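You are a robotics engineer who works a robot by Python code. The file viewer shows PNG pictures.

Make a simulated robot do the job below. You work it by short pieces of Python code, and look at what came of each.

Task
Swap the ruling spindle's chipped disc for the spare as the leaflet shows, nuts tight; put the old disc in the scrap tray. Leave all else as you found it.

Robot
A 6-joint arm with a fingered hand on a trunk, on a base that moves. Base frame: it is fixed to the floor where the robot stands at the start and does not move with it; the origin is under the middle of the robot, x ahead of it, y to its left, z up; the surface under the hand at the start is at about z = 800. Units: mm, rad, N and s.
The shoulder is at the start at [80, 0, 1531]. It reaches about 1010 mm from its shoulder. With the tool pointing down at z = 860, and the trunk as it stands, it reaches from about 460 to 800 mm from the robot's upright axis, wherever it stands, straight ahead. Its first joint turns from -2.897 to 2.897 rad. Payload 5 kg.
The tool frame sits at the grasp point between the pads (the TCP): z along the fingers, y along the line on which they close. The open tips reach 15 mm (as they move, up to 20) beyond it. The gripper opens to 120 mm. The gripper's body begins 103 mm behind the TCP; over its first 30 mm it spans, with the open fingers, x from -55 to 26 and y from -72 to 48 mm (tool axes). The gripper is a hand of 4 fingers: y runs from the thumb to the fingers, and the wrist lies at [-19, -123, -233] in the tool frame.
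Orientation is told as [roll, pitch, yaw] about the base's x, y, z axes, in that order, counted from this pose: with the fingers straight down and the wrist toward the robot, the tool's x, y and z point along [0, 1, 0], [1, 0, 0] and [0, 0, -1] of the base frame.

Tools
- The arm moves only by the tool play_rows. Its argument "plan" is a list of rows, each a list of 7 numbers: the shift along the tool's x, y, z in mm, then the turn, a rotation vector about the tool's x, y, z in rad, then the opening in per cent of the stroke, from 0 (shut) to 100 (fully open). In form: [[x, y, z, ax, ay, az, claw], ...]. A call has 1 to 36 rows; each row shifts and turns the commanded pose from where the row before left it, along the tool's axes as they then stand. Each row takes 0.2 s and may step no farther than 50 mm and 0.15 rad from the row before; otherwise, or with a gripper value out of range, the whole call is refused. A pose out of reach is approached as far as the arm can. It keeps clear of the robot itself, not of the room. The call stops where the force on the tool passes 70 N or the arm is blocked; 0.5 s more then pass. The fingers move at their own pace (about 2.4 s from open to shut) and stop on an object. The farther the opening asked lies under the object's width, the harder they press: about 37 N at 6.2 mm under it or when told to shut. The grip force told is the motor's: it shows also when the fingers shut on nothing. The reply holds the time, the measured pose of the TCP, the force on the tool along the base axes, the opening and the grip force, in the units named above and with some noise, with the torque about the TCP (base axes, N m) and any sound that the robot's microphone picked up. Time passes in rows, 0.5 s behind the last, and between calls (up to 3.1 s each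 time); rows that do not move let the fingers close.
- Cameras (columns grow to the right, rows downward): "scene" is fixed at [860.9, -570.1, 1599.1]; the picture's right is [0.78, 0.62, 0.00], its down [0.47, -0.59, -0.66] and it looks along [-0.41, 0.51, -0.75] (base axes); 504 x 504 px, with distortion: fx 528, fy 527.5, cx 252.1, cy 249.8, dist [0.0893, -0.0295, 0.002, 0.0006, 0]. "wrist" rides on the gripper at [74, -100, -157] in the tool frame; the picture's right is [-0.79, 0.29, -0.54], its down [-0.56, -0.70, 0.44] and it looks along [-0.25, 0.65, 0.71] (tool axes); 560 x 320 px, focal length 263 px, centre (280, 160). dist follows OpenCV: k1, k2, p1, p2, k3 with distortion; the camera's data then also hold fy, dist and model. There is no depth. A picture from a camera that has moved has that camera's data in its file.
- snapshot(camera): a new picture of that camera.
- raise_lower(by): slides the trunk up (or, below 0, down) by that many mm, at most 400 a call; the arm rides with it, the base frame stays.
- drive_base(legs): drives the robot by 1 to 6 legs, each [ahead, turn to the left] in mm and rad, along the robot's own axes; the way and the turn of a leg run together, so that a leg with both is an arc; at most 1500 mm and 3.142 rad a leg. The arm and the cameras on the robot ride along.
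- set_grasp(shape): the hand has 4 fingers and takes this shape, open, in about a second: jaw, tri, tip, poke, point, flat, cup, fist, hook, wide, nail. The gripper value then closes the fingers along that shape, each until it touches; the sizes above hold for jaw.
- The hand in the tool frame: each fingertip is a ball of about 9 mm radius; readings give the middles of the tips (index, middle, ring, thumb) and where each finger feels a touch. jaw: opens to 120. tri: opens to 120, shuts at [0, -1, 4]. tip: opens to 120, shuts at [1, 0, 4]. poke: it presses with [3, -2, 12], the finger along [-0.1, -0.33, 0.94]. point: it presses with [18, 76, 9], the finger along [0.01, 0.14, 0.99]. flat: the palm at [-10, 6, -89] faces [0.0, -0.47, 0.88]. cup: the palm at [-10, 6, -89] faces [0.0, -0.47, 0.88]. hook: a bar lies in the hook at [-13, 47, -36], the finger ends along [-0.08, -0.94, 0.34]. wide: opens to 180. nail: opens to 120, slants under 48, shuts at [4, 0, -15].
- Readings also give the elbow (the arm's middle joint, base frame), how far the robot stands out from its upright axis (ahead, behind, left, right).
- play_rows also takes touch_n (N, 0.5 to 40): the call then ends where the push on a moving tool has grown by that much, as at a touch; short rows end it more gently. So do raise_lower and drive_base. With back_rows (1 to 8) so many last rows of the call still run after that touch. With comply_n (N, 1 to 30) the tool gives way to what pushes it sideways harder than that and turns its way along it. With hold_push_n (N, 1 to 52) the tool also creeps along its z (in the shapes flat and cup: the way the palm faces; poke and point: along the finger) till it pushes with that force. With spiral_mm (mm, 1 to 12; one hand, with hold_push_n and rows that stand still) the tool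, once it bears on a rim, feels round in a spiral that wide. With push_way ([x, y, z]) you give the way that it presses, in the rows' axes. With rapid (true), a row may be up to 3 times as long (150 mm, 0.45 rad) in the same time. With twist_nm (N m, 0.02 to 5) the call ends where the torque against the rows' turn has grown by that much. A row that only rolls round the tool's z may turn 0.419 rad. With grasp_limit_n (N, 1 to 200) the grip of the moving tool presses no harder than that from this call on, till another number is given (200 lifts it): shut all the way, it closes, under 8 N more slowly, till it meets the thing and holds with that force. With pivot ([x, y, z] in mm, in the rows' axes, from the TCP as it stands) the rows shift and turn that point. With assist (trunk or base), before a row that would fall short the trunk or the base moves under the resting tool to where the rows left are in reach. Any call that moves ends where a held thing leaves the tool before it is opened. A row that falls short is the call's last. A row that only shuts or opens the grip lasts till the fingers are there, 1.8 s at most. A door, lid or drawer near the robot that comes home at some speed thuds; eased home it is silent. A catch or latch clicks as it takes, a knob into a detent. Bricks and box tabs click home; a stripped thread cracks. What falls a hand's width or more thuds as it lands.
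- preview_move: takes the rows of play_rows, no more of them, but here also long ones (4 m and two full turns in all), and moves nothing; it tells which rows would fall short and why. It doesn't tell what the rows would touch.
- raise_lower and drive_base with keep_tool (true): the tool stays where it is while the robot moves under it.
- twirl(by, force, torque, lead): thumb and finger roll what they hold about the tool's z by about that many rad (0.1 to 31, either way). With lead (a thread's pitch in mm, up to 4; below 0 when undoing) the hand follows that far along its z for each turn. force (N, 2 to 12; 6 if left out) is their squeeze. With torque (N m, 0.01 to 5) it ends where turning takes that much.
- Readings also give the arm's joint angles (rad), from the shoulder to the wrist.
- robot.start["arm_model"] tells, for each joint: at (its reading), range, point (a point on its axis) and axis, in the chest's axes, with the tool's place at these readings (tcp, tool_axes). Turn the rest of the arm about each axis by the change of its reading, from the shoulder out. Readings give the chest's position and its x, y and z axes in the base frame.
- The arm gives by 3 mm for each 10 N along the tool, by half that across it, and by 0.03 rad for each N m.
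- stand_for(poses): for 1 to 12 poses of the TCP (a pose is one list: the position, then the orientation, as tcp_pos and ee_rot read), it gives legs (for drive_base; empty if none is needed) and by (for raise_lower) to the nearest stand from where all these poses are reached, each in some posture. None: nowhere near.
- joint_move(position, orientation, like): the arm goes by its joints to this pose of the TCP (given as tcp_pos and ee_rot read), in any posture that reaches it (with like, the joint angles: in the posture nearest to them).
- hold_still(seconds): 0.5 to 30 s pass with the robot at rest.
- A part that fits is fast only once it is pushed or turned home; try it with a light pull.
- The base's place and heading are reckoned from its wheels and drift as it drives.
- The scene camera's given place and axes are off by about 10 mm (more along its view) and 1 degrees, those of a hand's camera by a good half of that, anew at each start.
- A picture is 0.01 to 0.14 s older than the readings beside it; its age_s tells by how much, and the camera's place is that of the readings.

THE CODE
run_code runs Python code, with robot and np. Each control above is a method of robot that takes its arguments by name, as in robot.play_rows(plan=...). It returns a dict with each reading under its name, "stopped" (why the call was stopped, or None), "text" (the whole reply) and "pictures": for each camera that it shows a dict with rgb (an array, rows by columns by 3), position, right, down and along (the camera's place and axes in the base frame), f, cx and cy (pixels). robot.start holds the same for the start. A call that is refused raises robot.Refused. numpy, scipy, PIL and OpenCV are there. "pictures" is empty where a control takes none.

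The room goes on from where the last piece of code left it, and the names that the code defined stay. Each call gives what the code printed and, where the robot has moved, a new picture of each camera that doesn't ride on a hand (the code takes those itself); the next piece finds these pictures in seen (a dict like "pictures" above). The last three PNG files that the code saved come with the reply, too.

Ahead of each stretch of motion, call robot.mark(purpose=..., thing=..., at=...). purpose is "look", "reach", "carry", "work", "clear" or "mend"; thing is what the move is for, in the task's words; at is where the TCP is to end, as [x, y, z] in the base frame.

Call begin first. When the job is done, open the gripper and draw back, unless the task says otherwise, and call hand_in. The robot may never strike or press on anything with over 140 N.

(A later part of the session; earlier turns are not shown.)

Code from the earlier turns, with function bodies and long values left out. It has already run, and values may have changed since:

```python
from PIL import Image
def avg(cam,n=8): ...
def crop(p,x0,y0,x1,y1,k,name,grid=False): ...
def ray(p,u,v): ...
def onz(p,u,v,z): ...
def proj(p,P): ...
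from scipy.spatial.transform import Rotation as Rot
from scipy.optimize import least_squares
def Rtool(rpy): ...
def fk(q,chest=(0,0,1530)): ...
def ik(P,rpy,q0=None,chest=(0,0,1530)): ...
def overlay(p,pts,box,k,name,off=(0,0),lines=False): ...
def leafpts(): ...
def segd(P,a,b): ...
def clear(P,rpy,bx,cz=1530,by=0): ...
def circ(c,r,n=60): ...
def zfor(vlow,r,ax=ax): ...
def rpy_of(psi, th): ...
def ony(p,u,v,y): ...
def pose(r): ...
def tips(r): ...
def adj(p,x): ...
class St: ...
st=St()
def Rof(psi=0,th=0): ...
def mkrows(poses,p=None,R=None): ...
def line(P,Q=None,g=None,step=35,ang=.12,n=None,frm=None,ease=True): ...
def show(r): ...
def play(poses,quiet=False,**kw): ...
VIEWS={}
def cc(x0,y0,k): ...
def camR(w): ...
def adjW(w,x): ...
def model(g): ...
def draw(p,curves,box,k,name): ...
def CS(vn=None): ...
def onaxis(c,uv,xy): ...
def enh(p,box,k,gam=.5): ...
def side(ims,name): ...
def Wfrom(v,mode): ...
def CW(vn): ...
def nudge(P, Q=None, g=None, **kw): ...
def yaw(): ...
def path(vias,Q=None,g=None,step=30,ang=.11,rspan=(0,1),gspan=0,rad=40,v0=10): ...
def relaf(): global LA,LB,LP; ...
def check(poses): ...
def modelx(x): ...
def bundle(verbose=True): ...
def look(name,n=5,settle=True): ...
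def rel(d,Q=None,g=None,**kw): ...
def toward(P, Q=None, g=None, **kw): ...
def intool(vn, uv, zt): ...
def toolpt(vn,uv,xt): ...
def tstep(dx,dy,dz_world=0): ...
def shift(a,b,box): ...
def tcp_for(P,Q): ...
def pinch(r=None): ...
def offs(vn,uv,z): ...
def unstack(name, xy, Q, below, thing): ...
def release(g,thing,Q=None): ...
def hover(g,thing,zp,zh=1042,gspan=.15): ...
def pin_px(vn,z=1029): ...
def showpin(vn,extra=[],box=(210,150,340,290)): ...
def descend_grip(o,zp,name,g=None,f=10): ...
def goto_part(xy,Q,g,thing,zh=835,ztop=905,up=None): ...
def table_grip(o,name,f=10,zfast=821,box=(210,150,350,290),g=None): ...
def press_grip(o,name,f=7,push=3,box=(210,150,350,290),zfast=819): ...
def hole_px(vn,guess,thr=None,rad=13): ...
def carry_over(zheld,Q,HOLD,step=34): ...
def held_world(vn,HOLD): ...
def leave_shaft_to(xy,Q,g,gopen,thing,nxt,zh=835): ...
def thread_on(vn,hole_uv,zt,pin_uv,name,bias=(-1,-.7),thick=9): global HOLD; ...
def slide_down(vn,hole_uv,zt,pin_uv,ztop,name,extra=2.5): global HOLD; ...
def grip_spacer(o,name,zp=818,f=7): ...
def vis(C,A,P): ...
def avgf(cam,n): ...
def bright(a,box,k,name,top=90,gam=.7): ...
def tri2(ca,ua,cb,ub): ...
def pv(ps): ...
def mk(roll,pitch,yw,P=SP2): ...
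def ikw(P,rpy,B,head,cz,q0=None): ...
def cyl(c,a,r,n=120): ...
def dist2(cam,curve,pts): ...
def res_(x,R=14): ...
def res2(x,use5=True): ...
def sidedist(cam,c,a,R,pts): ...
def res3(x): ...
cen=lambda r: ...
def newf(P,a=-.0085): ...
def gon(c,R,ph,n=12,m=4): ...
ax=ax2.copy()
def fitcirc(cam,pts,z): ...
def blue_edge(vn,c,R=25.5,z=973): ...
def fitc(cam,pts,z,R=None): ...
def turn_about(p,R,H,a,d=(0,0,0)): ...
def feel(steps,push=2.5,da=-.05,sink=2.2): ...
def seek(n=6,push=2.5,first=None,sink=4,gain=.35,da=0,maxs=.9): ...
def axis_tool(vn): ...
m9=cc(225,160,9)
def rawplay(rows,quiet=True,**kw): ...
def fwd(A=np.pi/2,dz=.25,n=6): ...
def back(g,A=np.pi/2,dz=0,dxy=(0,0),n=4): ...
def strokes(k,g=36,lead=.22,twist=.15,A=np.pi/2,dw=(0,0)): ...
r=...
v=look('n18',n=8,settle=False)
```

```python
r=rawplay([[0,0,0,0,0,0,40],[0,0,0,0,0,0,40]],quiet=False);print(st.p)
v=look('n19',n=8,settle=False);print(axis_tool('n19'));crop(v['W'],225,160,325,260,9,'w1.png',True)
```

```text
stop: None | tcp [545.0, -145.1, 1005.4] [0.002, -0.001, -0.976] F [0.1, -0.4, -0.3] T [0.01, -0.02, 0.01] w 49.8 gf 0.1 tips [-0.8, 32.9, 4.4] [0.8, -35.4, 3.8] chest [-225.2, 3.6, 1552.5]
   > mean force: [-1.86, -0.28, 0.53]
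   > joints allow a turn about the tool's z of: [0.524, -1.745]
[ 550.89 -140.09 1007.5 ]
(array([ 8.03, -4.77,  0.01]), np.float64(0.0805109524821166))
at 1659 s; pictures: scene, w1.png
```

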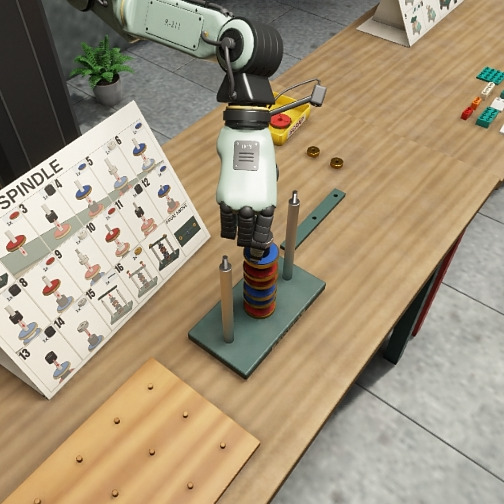

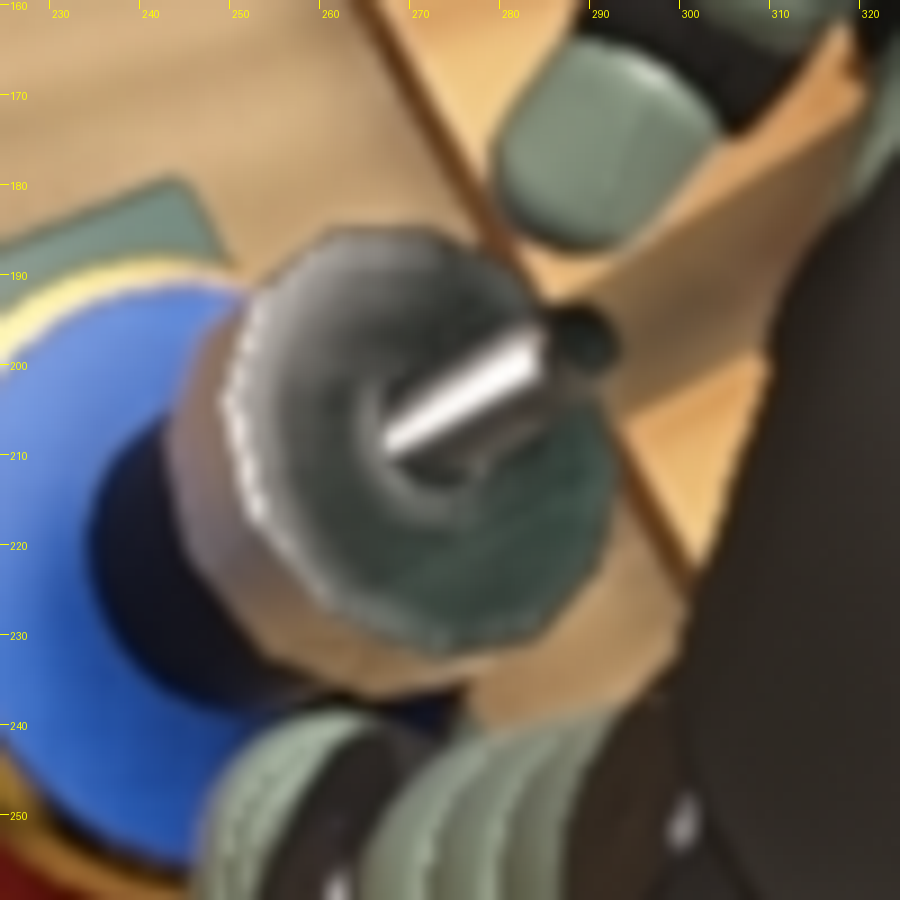

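```python
def nut_state(vn,pin_uv,hole_uv,corners,zpin=1029):
    cw=CW(vn);P=onz(cw,*pin_uv,zpin);H=onaxis(cw,hole_uv,P[:2]);C=np.array([onz(cw,*c,H[2]) for c in corners])
    s=least_squares(lambda x:np.linalg.norm(C[:,:2]-x[:2],axis=1)-18.2,H[:2]);d=C[:,:2]-s.x
    ph=np.angle(np.exp(12j*np.arctan2(d[:,1],d[:,0])).mean())/12
    print(vn,'pin',P,'top',H,'ring centre',s.x,'phase',round(ph,3),np.arctan2(d[:,1],d[:,0])%(np.pi/6));return P,H,ph
P19,H19,ph19=nut_state('n19',m9(585,338),m9(434,447),[m9(*c) for c in [(338,228),(440,230),(225,400),(250,512),(325,605),(440,657),(540,640),(608,570),(255,290)]])
ims=[enh(VIEWS[k]['W'],(230,170,315,250),8,.7) for k in ('c1','c2')]
W_=Image.new('RGB',(1360,640));[W_.paste(im,(680*i,0)) for i,im in enumerate(ims)];W_.save('w1.png');print(VIEWS['c1']['r']['tcp_pos'],VIEWS['c1']['r']['ee_rot'])
```

```text
n19 pin [ 548.87 -137.94 1029.  ] top [ 547.75 -137.97 1007.08] ring centre [ 548.78 -138.94] phase -0.064 [0.46 0.42 0.5  0.45 0.41 0.46 0.47 0.47 0.5 ]
[552.6, -132.3, 1045.6] [-0.003, -0.001, -0.197]
at 1659 s; pictures: w1.png
```

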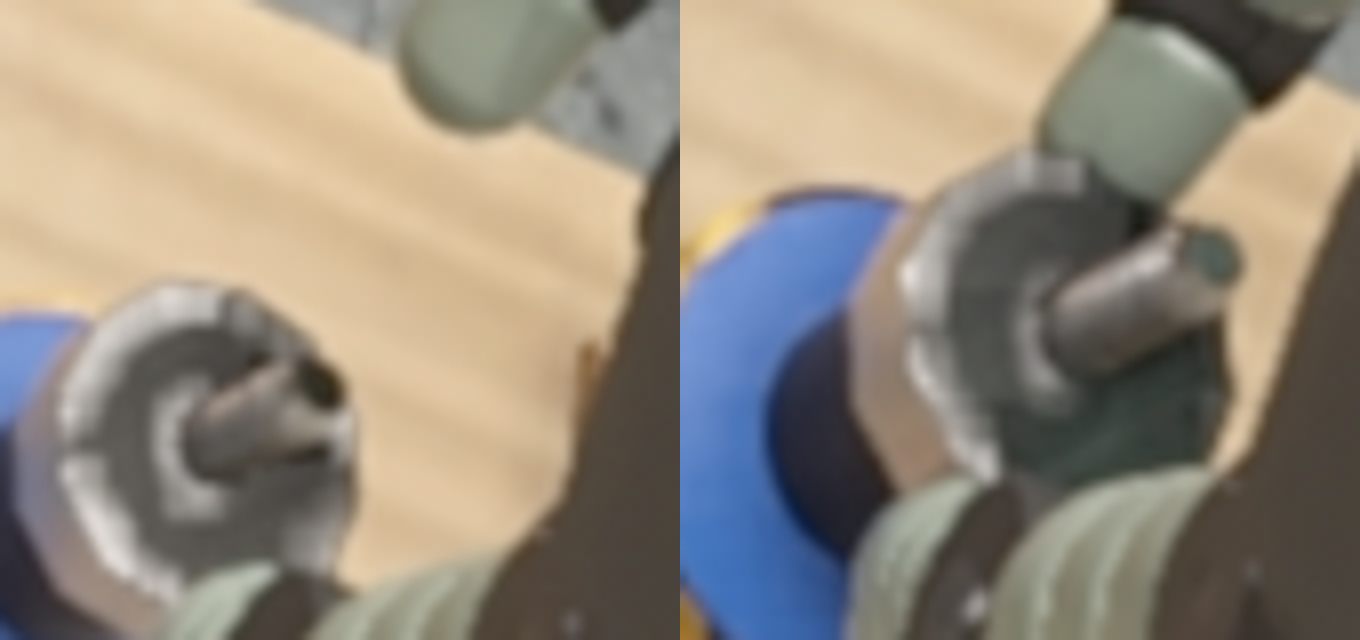

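```python
st.p,st.R=pose(st.r);at,e=axis_tool('n19');d=st.R@np.r_[at[:2]-[.9,-1.2],0];d[2]=1.3
Q=Rof(.198,0);p1=st.p+d
play(line(p1,None,38,n=2)+line(p1,Q,38,ang=.14,frm=(p1,st.R,38)),quiet=True)
v=look('n20',n=6,settle=False);at,e=axis_tool('n20');print(at,st.r['tcp_pos'])
d=st.R@np.r_[at[:2]-[1.2,-1.3],0];d[2]=0
if np.linalg.norm(d)>.5: play(rel(d,n=1),quiet=True)
r=rawplay([[0,0,0,0,0,0,0]]*3,quiet=False,grasp_limit_n=22);T0=np.array(r['torque'])
def nudge_turn(a,n=2):
    r=rawplay([[0,0,0,0,0,a/n,0]]*n+[[0,0,0,0,0,0,0]]*2);print(r['ee_rot'][2],'T',r['torque'],'F',r.get('mean force'),r['gripper_width'],r['gripper_force'],r['touch'],r.get('heard',''));return r
for i in range(4):
    r=nudge_turn(.1)
    if r['torque'][2]>.3 or np.hypot(*r['contact_force'][:2])>9: break
v=look('n21',n=8,settle=False);print(axis_tool('n21'));crop(v['W'],225,160,325,260,9,'w1.png',True)
```

```text
[-4.52 -5.33 -0.03] [553.1, -133.5, 1008.5]
stop: None | tcp [550.2, -137.6, 1007.4] [0.002, -0.003, 0.197] F [-2.8, -2.1, 1.1] T [0.02, -0.02, -0.05] w 29.5 gf 21.9 tips [0.4, 22.6, 5.6] [0.9, -23.7, 3.6] chest [-225.3, 3.7, 1552.5]
   > mean force: [-0.85, -0.37, 0.05]
   > touch: [[2.5, 17.4, 3.3], -, -, [0.0, -18.5, 3.1]]
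   > joints allow a turn about the tool's z of: [1.745, -0.698]
0.103 T [-0.01, 0.02, 0.07] F [-2.06, 0.28, 0.16] 28.6 21.8 [[0.7, 17.0, 4.1], None, None, [-2.2, -18.2, 3.0]] 
0.005 T [0.03, -0.03, 0.15] F [-2.07, 2.41, -0.34] 28.4 22.2 [[1.6, 15.9, 3.9], None, None, [-1.7, -18.3, 2.4]] 
-0.088 T [0.0, -0.03, 0.23] F [-0.93, 0.2, -0.29] 28.2 22.6 [[1.8, 16.1, 3.9], None, None, [-1.8, -17.8, 3.4]] 
-0.184 T [0.01, -0.04, 0.37] F [-0.44, -0.71, -0.27] 27.9 21.8 [[3.0, 17.2, 5.2], None, None, [-1.3, -17.9, 2.9]] 
(array([ 0.95, -0.66,  0.  ]), np.float64(0.1709696222433994))
at 1667 s; pictures: scene, w1.png
```

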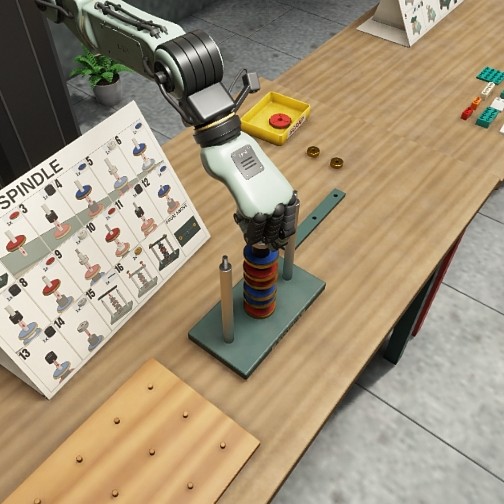

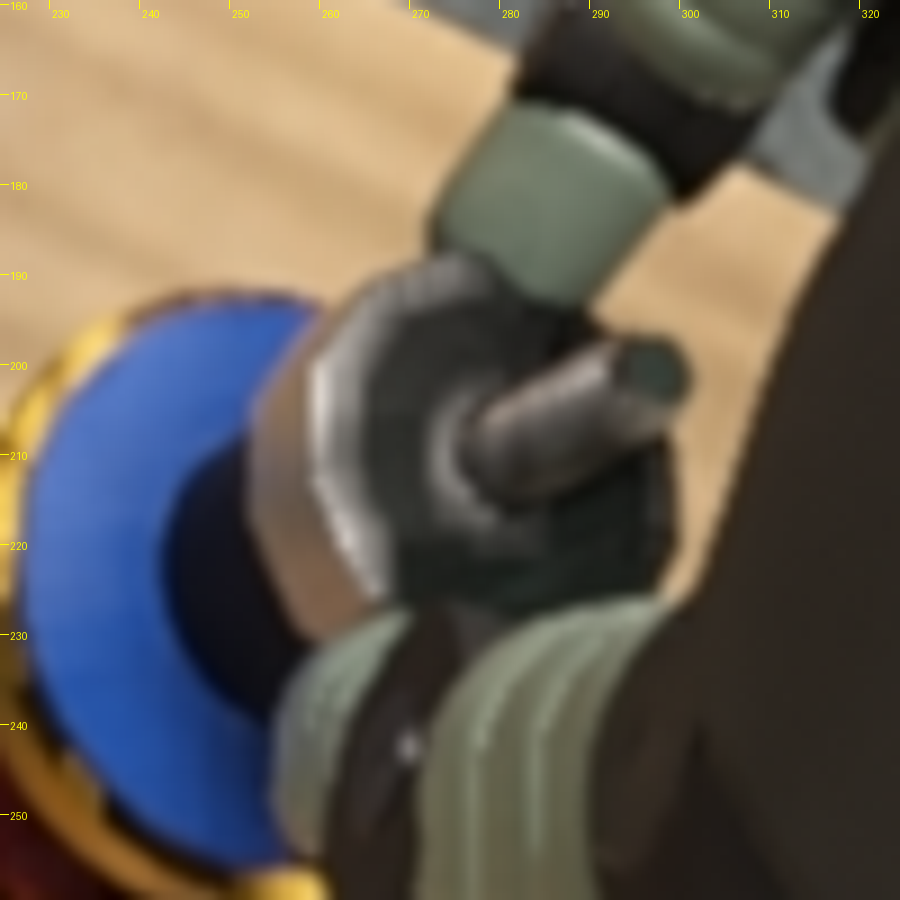

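```python
nut_state('n21',m9(657,368),m9(512,463),[m9(*c) for c in [(462,252),(315,370),(315,470),(380,595),(672,440),(682,545),(372,285)]])
nut_state('c2',m9(646,375),m9(497,470),[m9(*c) for c in [(430,257),(298,400),(305,490),(390,625),(670,530),(345,315)]])
print([robot.snapshot(camera='wrist').get('torque') for i in range(3)],st.r['text'][:300])
print([(k,round(vv['r']['t']),vv['r']['tcp_pos'],vv['r']['ee_rot'][2]) for k,vv in VIEWS.items() if vv['r']['t']<662])
```

```text
n21 pin [ 548.48 -138.05 1029.  ] top [ 547.83 -138.69 1008.55] ring centre [ 547.78 -138.38] phase -0.065 [0.43 0.48 0.4  0.49 0.48 0.48 0.46]
c2 pin [ 548.1  -132.81 1029.  ] top [ 547.55 -133.34 1008.12] ring centre [ 548.09 -133.57] phase 0.05 [0.03 0.08 0.47 0.09 0.02 0.11]
[None, None, None] t: 1667.4
tcp_pos: [549.5, -138.5, 1007.1]
ee_rot: [0.001, 0.003, -0.184]
contact_force: [-1.0, -0.4, 0.3]
mean force: [-0.44, -0.71, -0.27]
torque: [0.01, -0.04, 0.37]
gripper_width: 27.9
gripper_force: 21.8
shape: tip
fingertips: [[3.6, 22.1, 5.2], [-11.5, -3.0, -68.8], [-32.9, -5.2, -77.0], [-1.7
[('v1', 7, [599.2, -11.4, 1142.8], -0.005), ('v2', 13, [545.4, -34.1, 1085.5], -0.005), ('v3', 14, [550.9, -45.8, 1060.3], 0.004), ('v4', 18, [549.6, -46.3, 1038.2], 0.004), ('v5', 80, [550.7, -46.8, 1040.3], 0.739), ('v5b', 80, [550.7, -46.8, 1040.3], 0.739), ('v6', 154, [550.9, -47.9, 1044.1], 0.845), ('v7', 228, [551.5, -47.4, 1043.4], 0.838), ('v8', 299, [549.1, -48.6, 1050.3], 0.843), ('p1', 303, [441.1, 301.1, 851.0], 0.304), ('p2', 306, [441.0, 300.9, 815.5], 0.304), ('p3', 308, [440.8, 301.9, 815.7], 0.304), ('p4', 309, [440.1, 300.4, 862.9], 0.304), ('a1', 314, [548.7, -215.9, 1054.9], -0.201), ('a2', 314, [548.8, -215.7, 1055.0], -0.201), ('a3', 316, [550.3, -215.3, 1041.7], -0.201), ('a4', 388, [550.2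, -217.0, 1044.0], 0.313), ('a5', 533, [549.4, -217.2, 1045.2], 0.483), ('a6', 629, [549.7, -217.2, 1050.1], 0.489), ('p5', 636, [376.0, 304.8, 816.0], 0.297), ('p6', 638, [376.0, 304.7, 816.0], 0.297), ('b1', 646, [550.0, -130.9, 1056.2], 0.003), ('b2', 648, [550.2, -132.2, 1026.9], 0.003), ('b3', 651, [549.3, -133.8, 1052.0], 0.003), ('p7', 658, [499.6, 125.2, 814.7], 0.003), ('p8', 660, [499.8, 125.4, 815.6], 0.003)]
at 1667 s; pictures: none, as the robot has not moved
```

```python
release(38,'spindle nut')
BR=newf([500,125]);QB=Rof(-.0085,0);T=tcp_for([*BR,838],QB)
up=[st.p[0],st.p[1],1085.]
ps=path([up,[505,-40,1090],[T[0],T[1],960],T],QB,50,step=36,rspan=(.2,.7),rad=[25,60,60],gspan=.25,v0=10)
print(np.array([p[0] for p in ps]).round())
if check(ps):
    robot.mark(purpose='reach',thing='bridge',at=[*map(float,BR),815.])
    play(ps)
    r=robot.set_grasp(shape='tri');st.r=r;st.g=100
    v=look('br1',n=10,settle=False);crop(v['W'],100,100,380,320,4.5,'w1.png',True);crop(v['S'],220,200,320,340,6,'s1.png')
```

```text
[[ 546. -145. 1020.]
 [ 546. -145. 1039.]
 [ 546. -144. 1065.]
 [ 538. -125. 1086.]
 [ 526.  -93. 1087.]
 [ 515.  -60. 1085.]
 [ 507.  -28. 1074.]
 [ 504.    1. 1056.]
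 [ 503.   28. 1034.]
 [ 503.   54. 1013.]
 [ 502.   81.  990.]
 [ 501.  102.  963.]
 [ 501.  115.  931.]
 [ 501.  118.  900.]
 [ 501.  118.  874.]
 [ 501.  118.  855.]
 [ 501.  118.  842.]]
17 rows; leaflet clearance 140 ik 0.0 every row is in reach
stop: None | tcp [506.0, 123.9, 842.9] [0.002, 0.001, -0.006] F [-0.2, -0.3, 0.5] T [0.0, -0.02, 0.02] w 58.1 gf 0.1 tips [0.3, 39.2, 5.2] [-0.5, -40.0, 3.1] chest [-225.1, 3.9, 1552.5]
   > joints allow a turn about the tool's z of: [0.698, -0.698]
   meas-cmd [4.97 5.58 0.9 ] [2.01 0.99 2.5 ]
at 1674 s; pictures: scene, w1.png, s1.png
```

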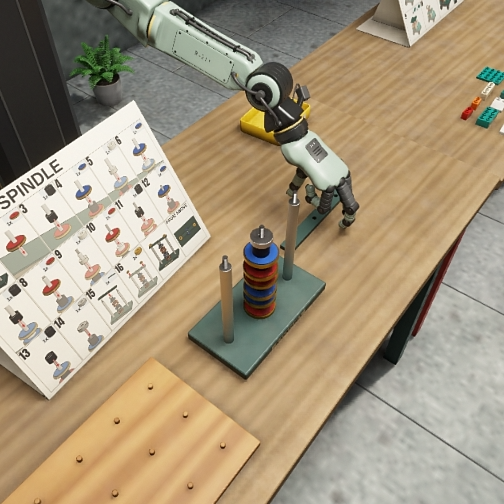

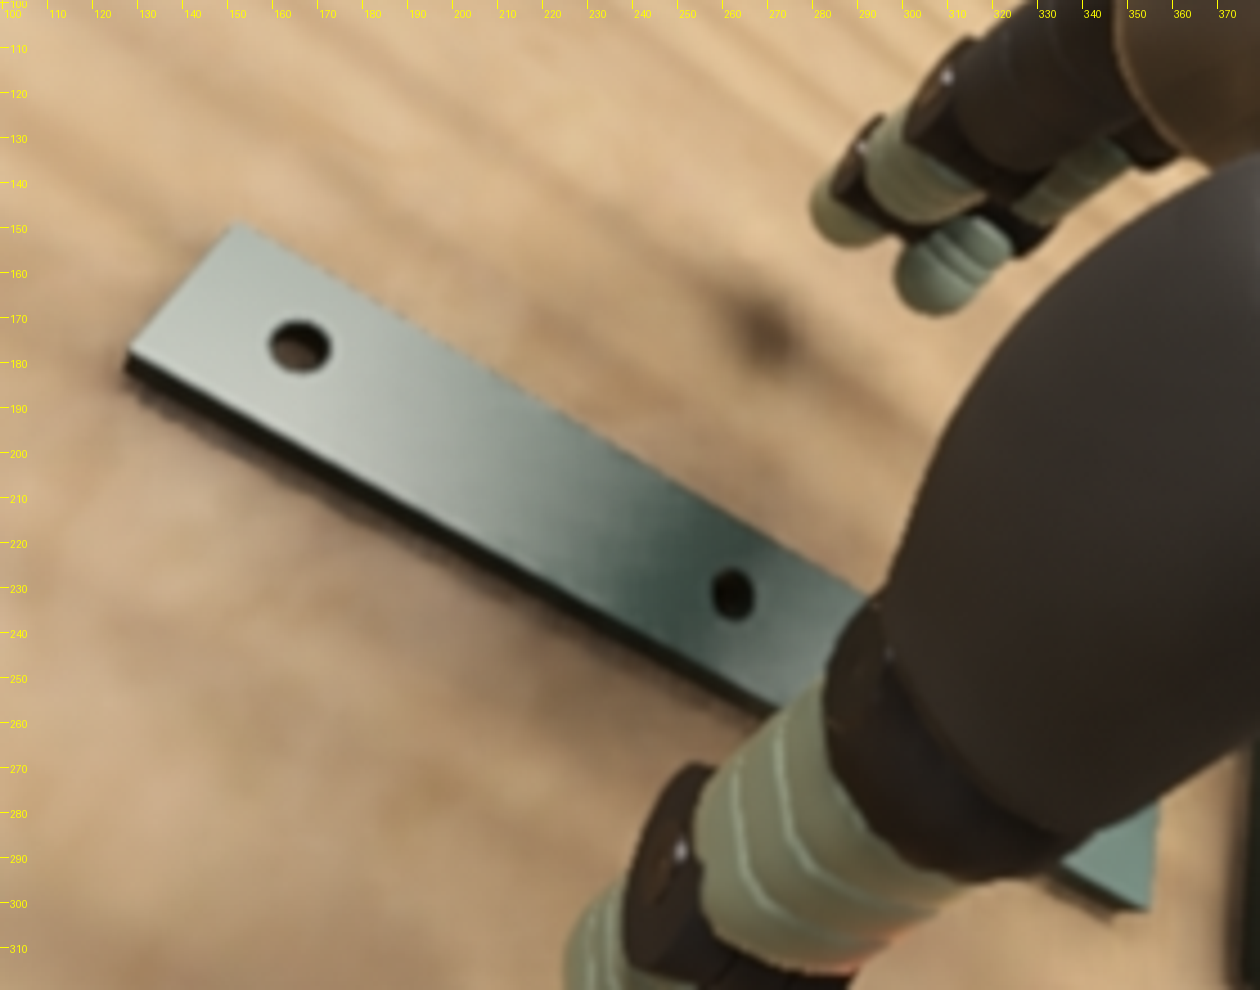

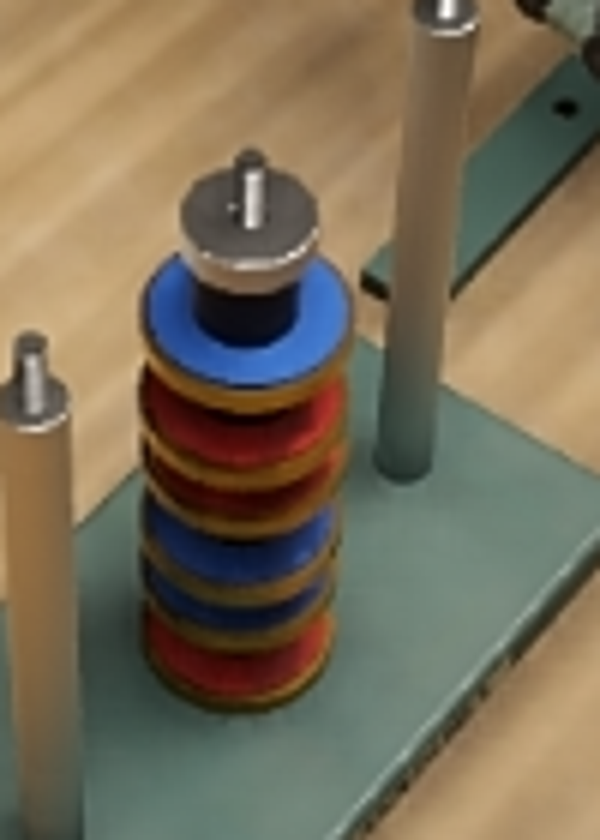

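```python
st.p=pose(st.r)[0];b45=cc(100,100,4.5);cw=CW('br1');zb=809.5
Hc=onz(cw,*b45(733,594),zb);HB=onz(cw,*b45(300,346),zb);c1,c2_,c3=[onz(cw,*b45(*p),zb) for p in [(238,219),(128,347),(1152,906)]]
print(Hc,HB,np.linalg.norm(HB-Hc),np.arctan2(*(HB-Hc)[[1,0]])-np.pi/2,c1,c2_,c3,np.linalg.norm(c2_-c3),np.arctan2(*(c2_-c3)[[1,0]])-np.pi/2,(c1+c3)/2)
yb=np.arctan2(*(c2_-c3)[[1,0]])-np.pi/2
o=Hc-pinch(VIEWS['br1']['r'])+st.R@[.3,1,0];print(o)
for k in ('b2','b3','p8'): print(k,VIEWS[k]['r']['fingertips'],VIEWS[k]['r'].get('touch'))
ims=[enh(VIEWS[k]['W'],(130,120,380,320),3,.8) for k in ('b2','b3','p7')]
W_=Image.new('RGB',(1500,1200));[W_.paste(im,(750*(i%2),600*(i//2))) for i,im in enumerate(ims)];W_.paste(enh(VIEWS['b3']['S'],(205,160,330,260),6,.9),(750,600));W_.save('w1.png')
```

```text
[500.47 117.36 809.5 ] [498.84 201.8  809.5 ] 84.45448724113194 0.01930565102612891 [512.33 221.48 809.5 ] [484.77 221.09 809.5 ] [489.47  12.59 809.5 ] 208.55671991032855 0.022549205270149475 [500.9  117.03 809.5 ]
[ -4.32  -6.46 -29.5 ]
b2 [[10.9, 19.8, 5.4], [-11.5, 20.1, 4.0], [-32.9, -7.1, -75.2], [-0.1, -21.9, 2.3]] [[10.6, 13.6, 4.8], [-11.2, 14.7, 3.5], None, [0.2, -14.2, 2.8]]
b3 [[10.9, 19.8, 5.4], [-12.1, 19.8, 4.3], [-33.2, -5.1, -78.6], [-0.1, -21.9, 2.3]] [[10.8, 13.4, 5.0], [-11.3, 13.6, 3.3], None, [1.0, -14.1, 2.8]]
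p8 [[11.0, 28.8, 4.9], [-10.5, 28.9, 5.3], [-32.9, -7.8, -66.9], [0.3, -29.2, 3.0]] None
at 1674 s; pictures: w1.png
```

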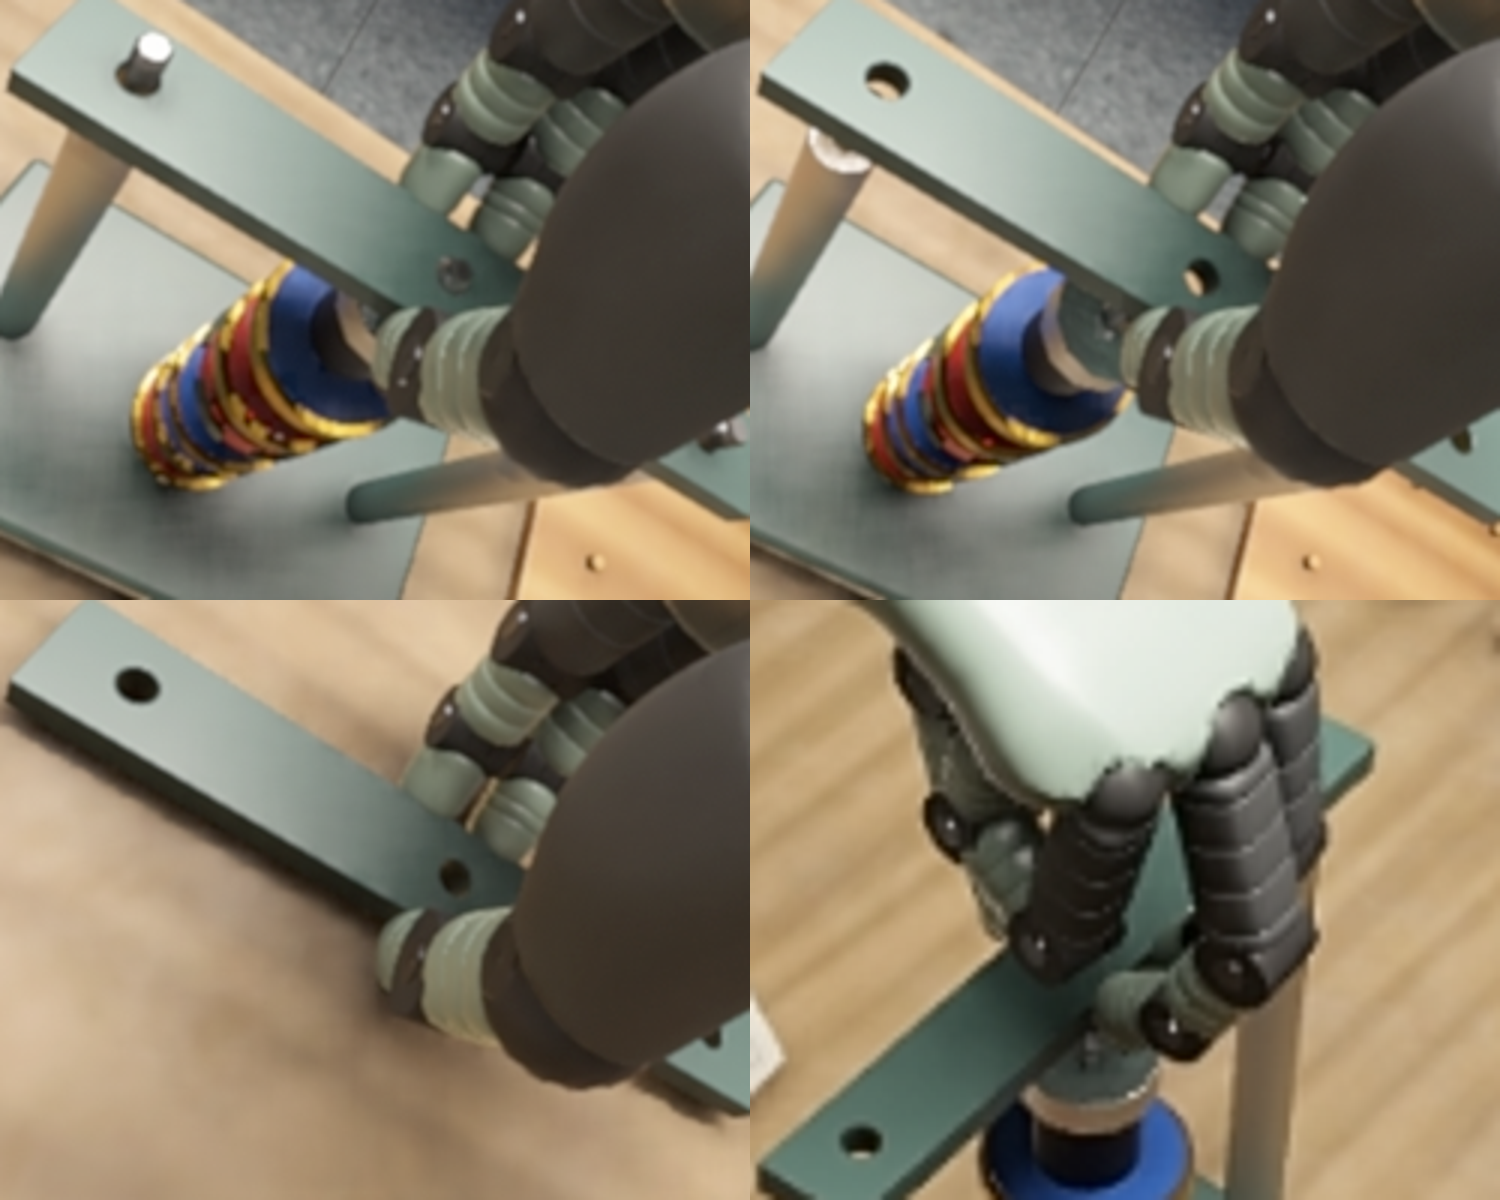

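```python
Q=Rof(.021+st.r['ee_rot'][2]*0-(st.r['ee_rot'][2]-yaw()),0) if False else Rot.from_euler('z',.021-st.r['ee_rot'][2]).as_matrix()@st.R
d=np.array([o[0],o[1],0]);p0=st.p.copy()
play(line(p0+d*.5+[0,0,-2],Q,33,n=1)+line(p0+d+[0,0,-14],Q,33,n=6,frm=(p0+d*.5+[0,0,-2],Q,33)),quiet=True)
press_grip(np.zeros(2),'br2',f=11,push=3.5,box=(140,130,380,320))
robot.mark(purpose='carry',thing='bridge',at=[*map(float,ax),1032.])
if 18<st.r['gripper_width']<28:
    r=play(rel([0,0,14],step=4));print(r['fingertips'])
    v=look('br3',n=6,settle=False);crop(v['W'],140,130,380,320,6,'w2.png',True)
```

```text
stop: stopped in row 7: the force on the tool changed by as much as was asked; the commanded pose now lies on the row's line, as far along as the tool got | tcp [500.3, 118.8, 814.5] [0.002, 0.002, 0.021] F [-0.2, 0.2, 1.0] T [-0.02, 0.01, -0.01] w 40.2 gf 0.1 tips [11.7, 29.2, 5.0] [0.3, -29.8, 3.1] chest [-225.4, 3.7, 1552.5]
   > touch: [-, -, -, [4.7, -34.1, 15.1]]
   > joints allow a turn about the tool's z of: [0.524, -0.524]
   > stopped in row 7: the force on the tool changed by as much as was asked; the commanded pose now lies on the row's line, as far along as the tool got
   meas-cmd [0. 0. 0.] [0. 0. 0.]
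stop: None | tcp [500.2, 120.6, 814.4] [0.002, 0.002, 0.023] F [-1.4, 1.3, 2.6] T [-0.01, 0.06, 0.03] w 23.8 gf 10.8 tips [10.8, 19.0, 4.6] [-0.2, -22.2, 2.9] chest [-225.7, 3.8, 1552.5]
   > mean force: [-1.36, 0.05, 3.16]
   > touch: [[11.1, 13.3, 5.5], [-11.7, 13.4, 4.7], -, [0.3, -15.9, 5.7]]
   > joints allow a turn about the tool's z of: [0.524, -0.524]
   meas-cmd [0. 0. 0.] [0. 0. 0.]
pinch [500.18 121.11 810.4 ] [[10.8, 19.0, 4.6], [-12.3, 20.3, 3.8], [-33.4, -8.0, -73.7], [-0.2, -22.2, 2.9]]
stop: None | tcp [499.0, 119.4, 828.6] [0.002, 0.002, 0.021] F [0.3, 0.0, -1.8] T [0.03, -0.04, 0.0] w 17.9 gf 11.2 tips [11.5, 16.0, 4.6] [0.0, -16.2, 4.3] chest [-224.8, 3.8, 1552.5]
   > touch: [[10.9, 9.0, 6.2], [-10.6, 9.7, 5.6], -, [-6.2, -17.2, 12.7]]
   > joints allow a turn about the tool's z of: [0.698, -0.698]
   meas-cmd [-2.48  2.26  0.2 ] [1.96 2.04 2.5 ]
[[11.5, 16.0, 4.6], [-11.0, 15.7, 4.1], [-33.4, -4.5, -77.2], [0.0, -16.2, 4.3]]
at 1682 s; pictures: scene, w1.png, w2.png
```

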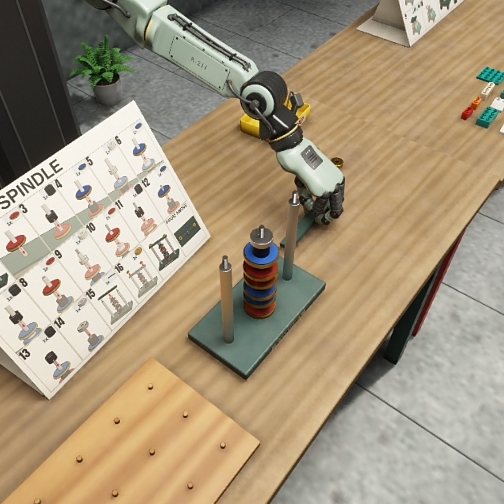

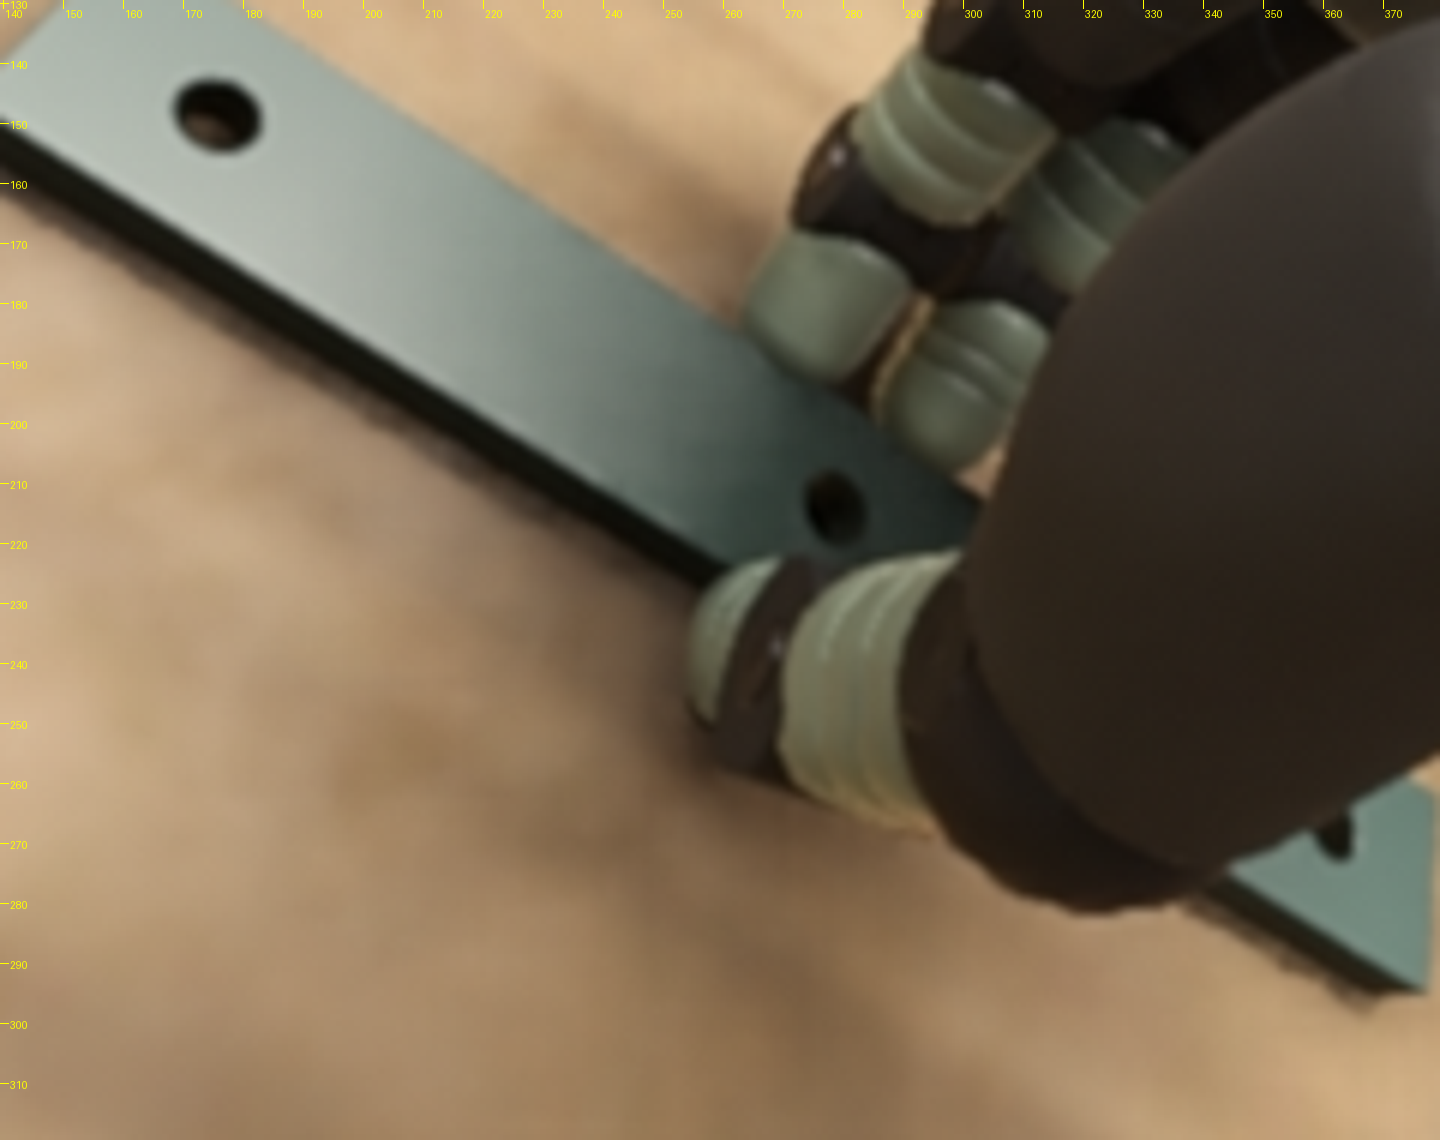

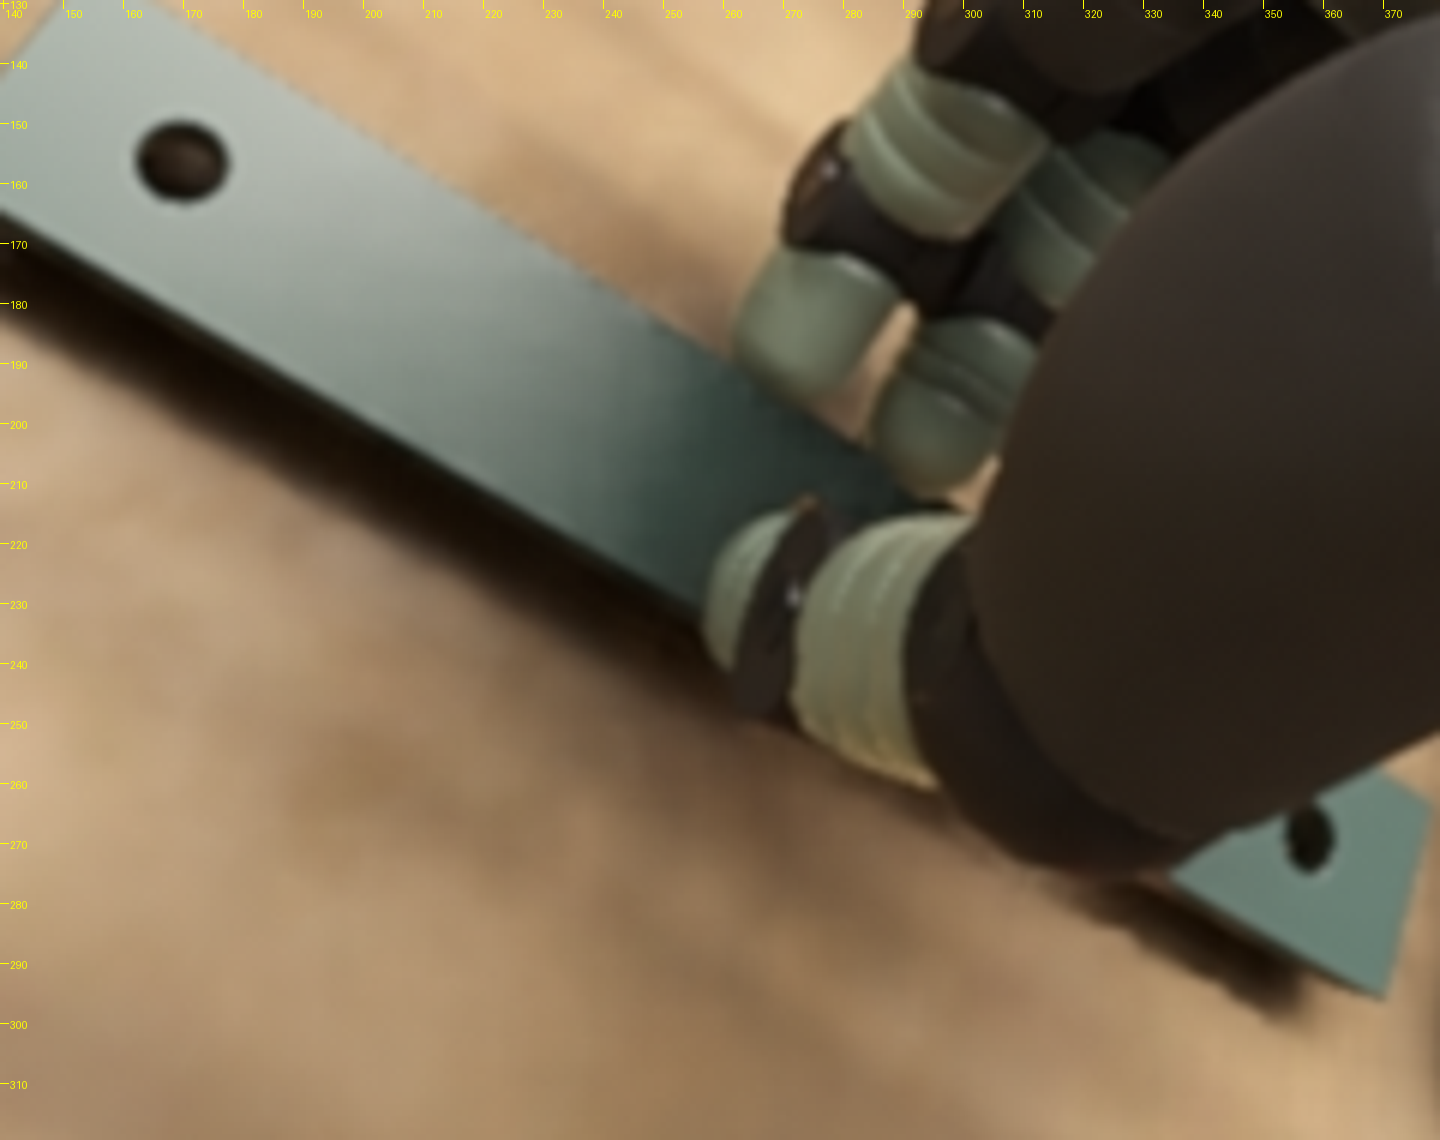

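```python
robot.mark(purpose='mend',thing='bridge',at=[500.,119.,816.])
r=play(rel([0,0,-14.5],step=2),touch_n=5);print(r['fingertips'])
pc=st.p.copy()
play([(st.p,st.R,26),(st.p,st.R,34)],quiet=True)
play(rel([0,0,14],step=7),quiet=True)
r=robot.set_grasp(shape='nail');st.r=r;st.g=100
v=look('br4',n=8,settle=False);crop(v['W'],100,100,380,320,4.5,'w1.png',True);show(r)
```

```text
stop: stopped in row 6: the force on the tool changed by as much as was asked; the commanded pose now lies on the row's line, as far along as the tool got | tcp [500.2, 119.3, 822.0] [0.002, 0.002, 0.021] F [0.2, -0.1, 0.4] T [-0.02, 0.03, 0.02] w 18.0 gf 11.1 tips [11.5, 16.0, 4.6] [0.0, -16.2, 4.3] chest [-225.4, 3.7, 1552.4]
   > touch: [[11.4, 8.6, 5.5], [-10.5, 8.7, 4.8], -, [-5.0, -17.2, 12.7]]
   > joints allow a turn about the tool's z of: [0.524, -0.524]
   > stopped in row 6: the force on the tool changed by as much as was asked; the commanded pose now lies on the row's line, as far along as the tool got
   meas-cmd [0. 0. 0.] [0. 0. 0.]
[[11.5, 16.0, 4.6], [-11.0, 15.7, 4.1], [-33.4, -4.5, -77.2], [0.0, -16.2, 4.3]]
stop: None | tcp [500.8, 118.5, 835.4] [0.002, 0.0, 0.021] F [-0.5, 0.0, -0.2] T [-0.01, -0.01, 0.02] w 117.9 gf 0.1 tips [0.3, 67.3, 3.7] [1.5, -69.1, 3.0] chest [-225.3, 3.7, 1552.5]
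at 1687 s; pictures: scene, w1.png
```

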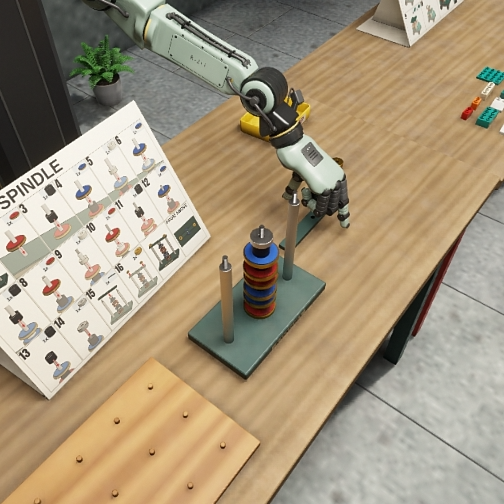

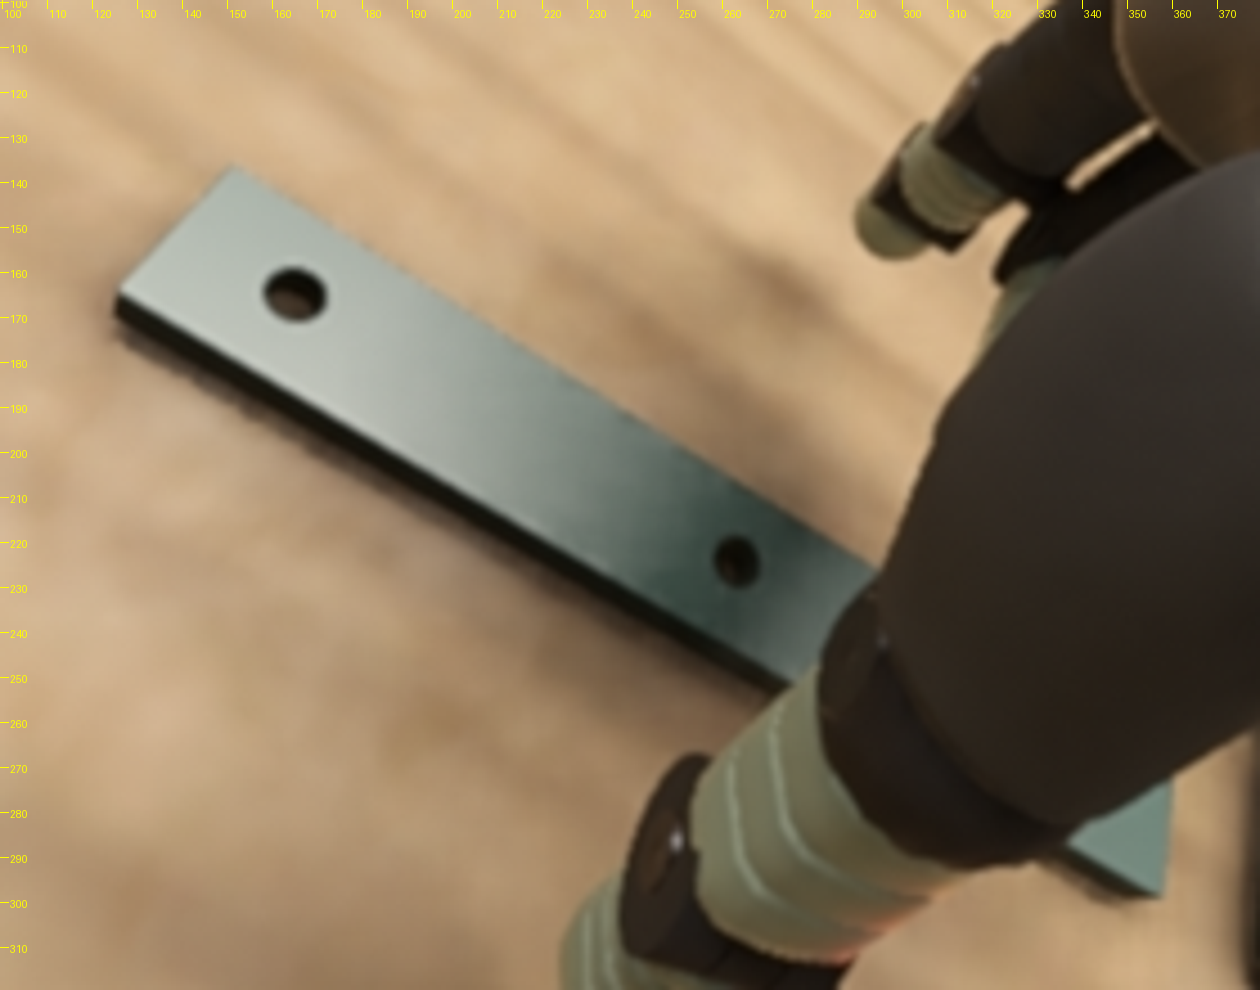

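```python
cw=CW('br4');Hc=onz(cw,*b45(737,561),zb);HB=onz(cw,*b45(295,294),zb);c1,c2_,c3=[onz(cw,*b45(*p),zb) for p in [(233,163),(118,290),(1163,896)]]
yb=(np.arctan2(*(HB-Hc)[[1,0]])+np.arctan2(*(c2_-c3)[[1,0]]))/2-np.pi/2;print(Hc,np.linalg.norm(HB-Hc),yb,(c1+c3)/2)
p_,R_=pose(VIEWS['br4']['r']);PINN=np.array([4.2,-1.3,-15]);o=Hc-(p_+R_@PINN);print(o)
Q=Rot.from_euler('z',yb-st.r['ee_rot'][2]).as_matrix()@st.R;p0=st.p+[o[0],o[1],0]
robot.mark(purpose='reach',thing='bridge',at=[float(Hc[0]),float(Hc[1]),795.])
play(line(p0+[0,0,-4],Q,33,n=3)+line(p0+[0,0,-26],Q,33,n=6,frm=(p0+[0,0,-4],Q,33)),quiet=True)
v=look('br5',n=6,settle=False);print(st.r['fingertips'],st.r['tcp_pos']);crop(v['W'],140,120,400,320,5,'w1.png',True)
```

```text
[497.48 116.64 809.5 ] 84.7890045895614 0.030038800419177614 [497.61 116.71 809.5 ]
[ -1.93  -6.   -40.91]
[[3.2, 28.5, -14.6], [-11.2, -5.0, -56.1], [-33.9, -7.3, -67.3], [3.1, -28.0, -16.8]] [498.0, 112.6, 810.4]
at 1690 s; pictures: scene, w1.png
```

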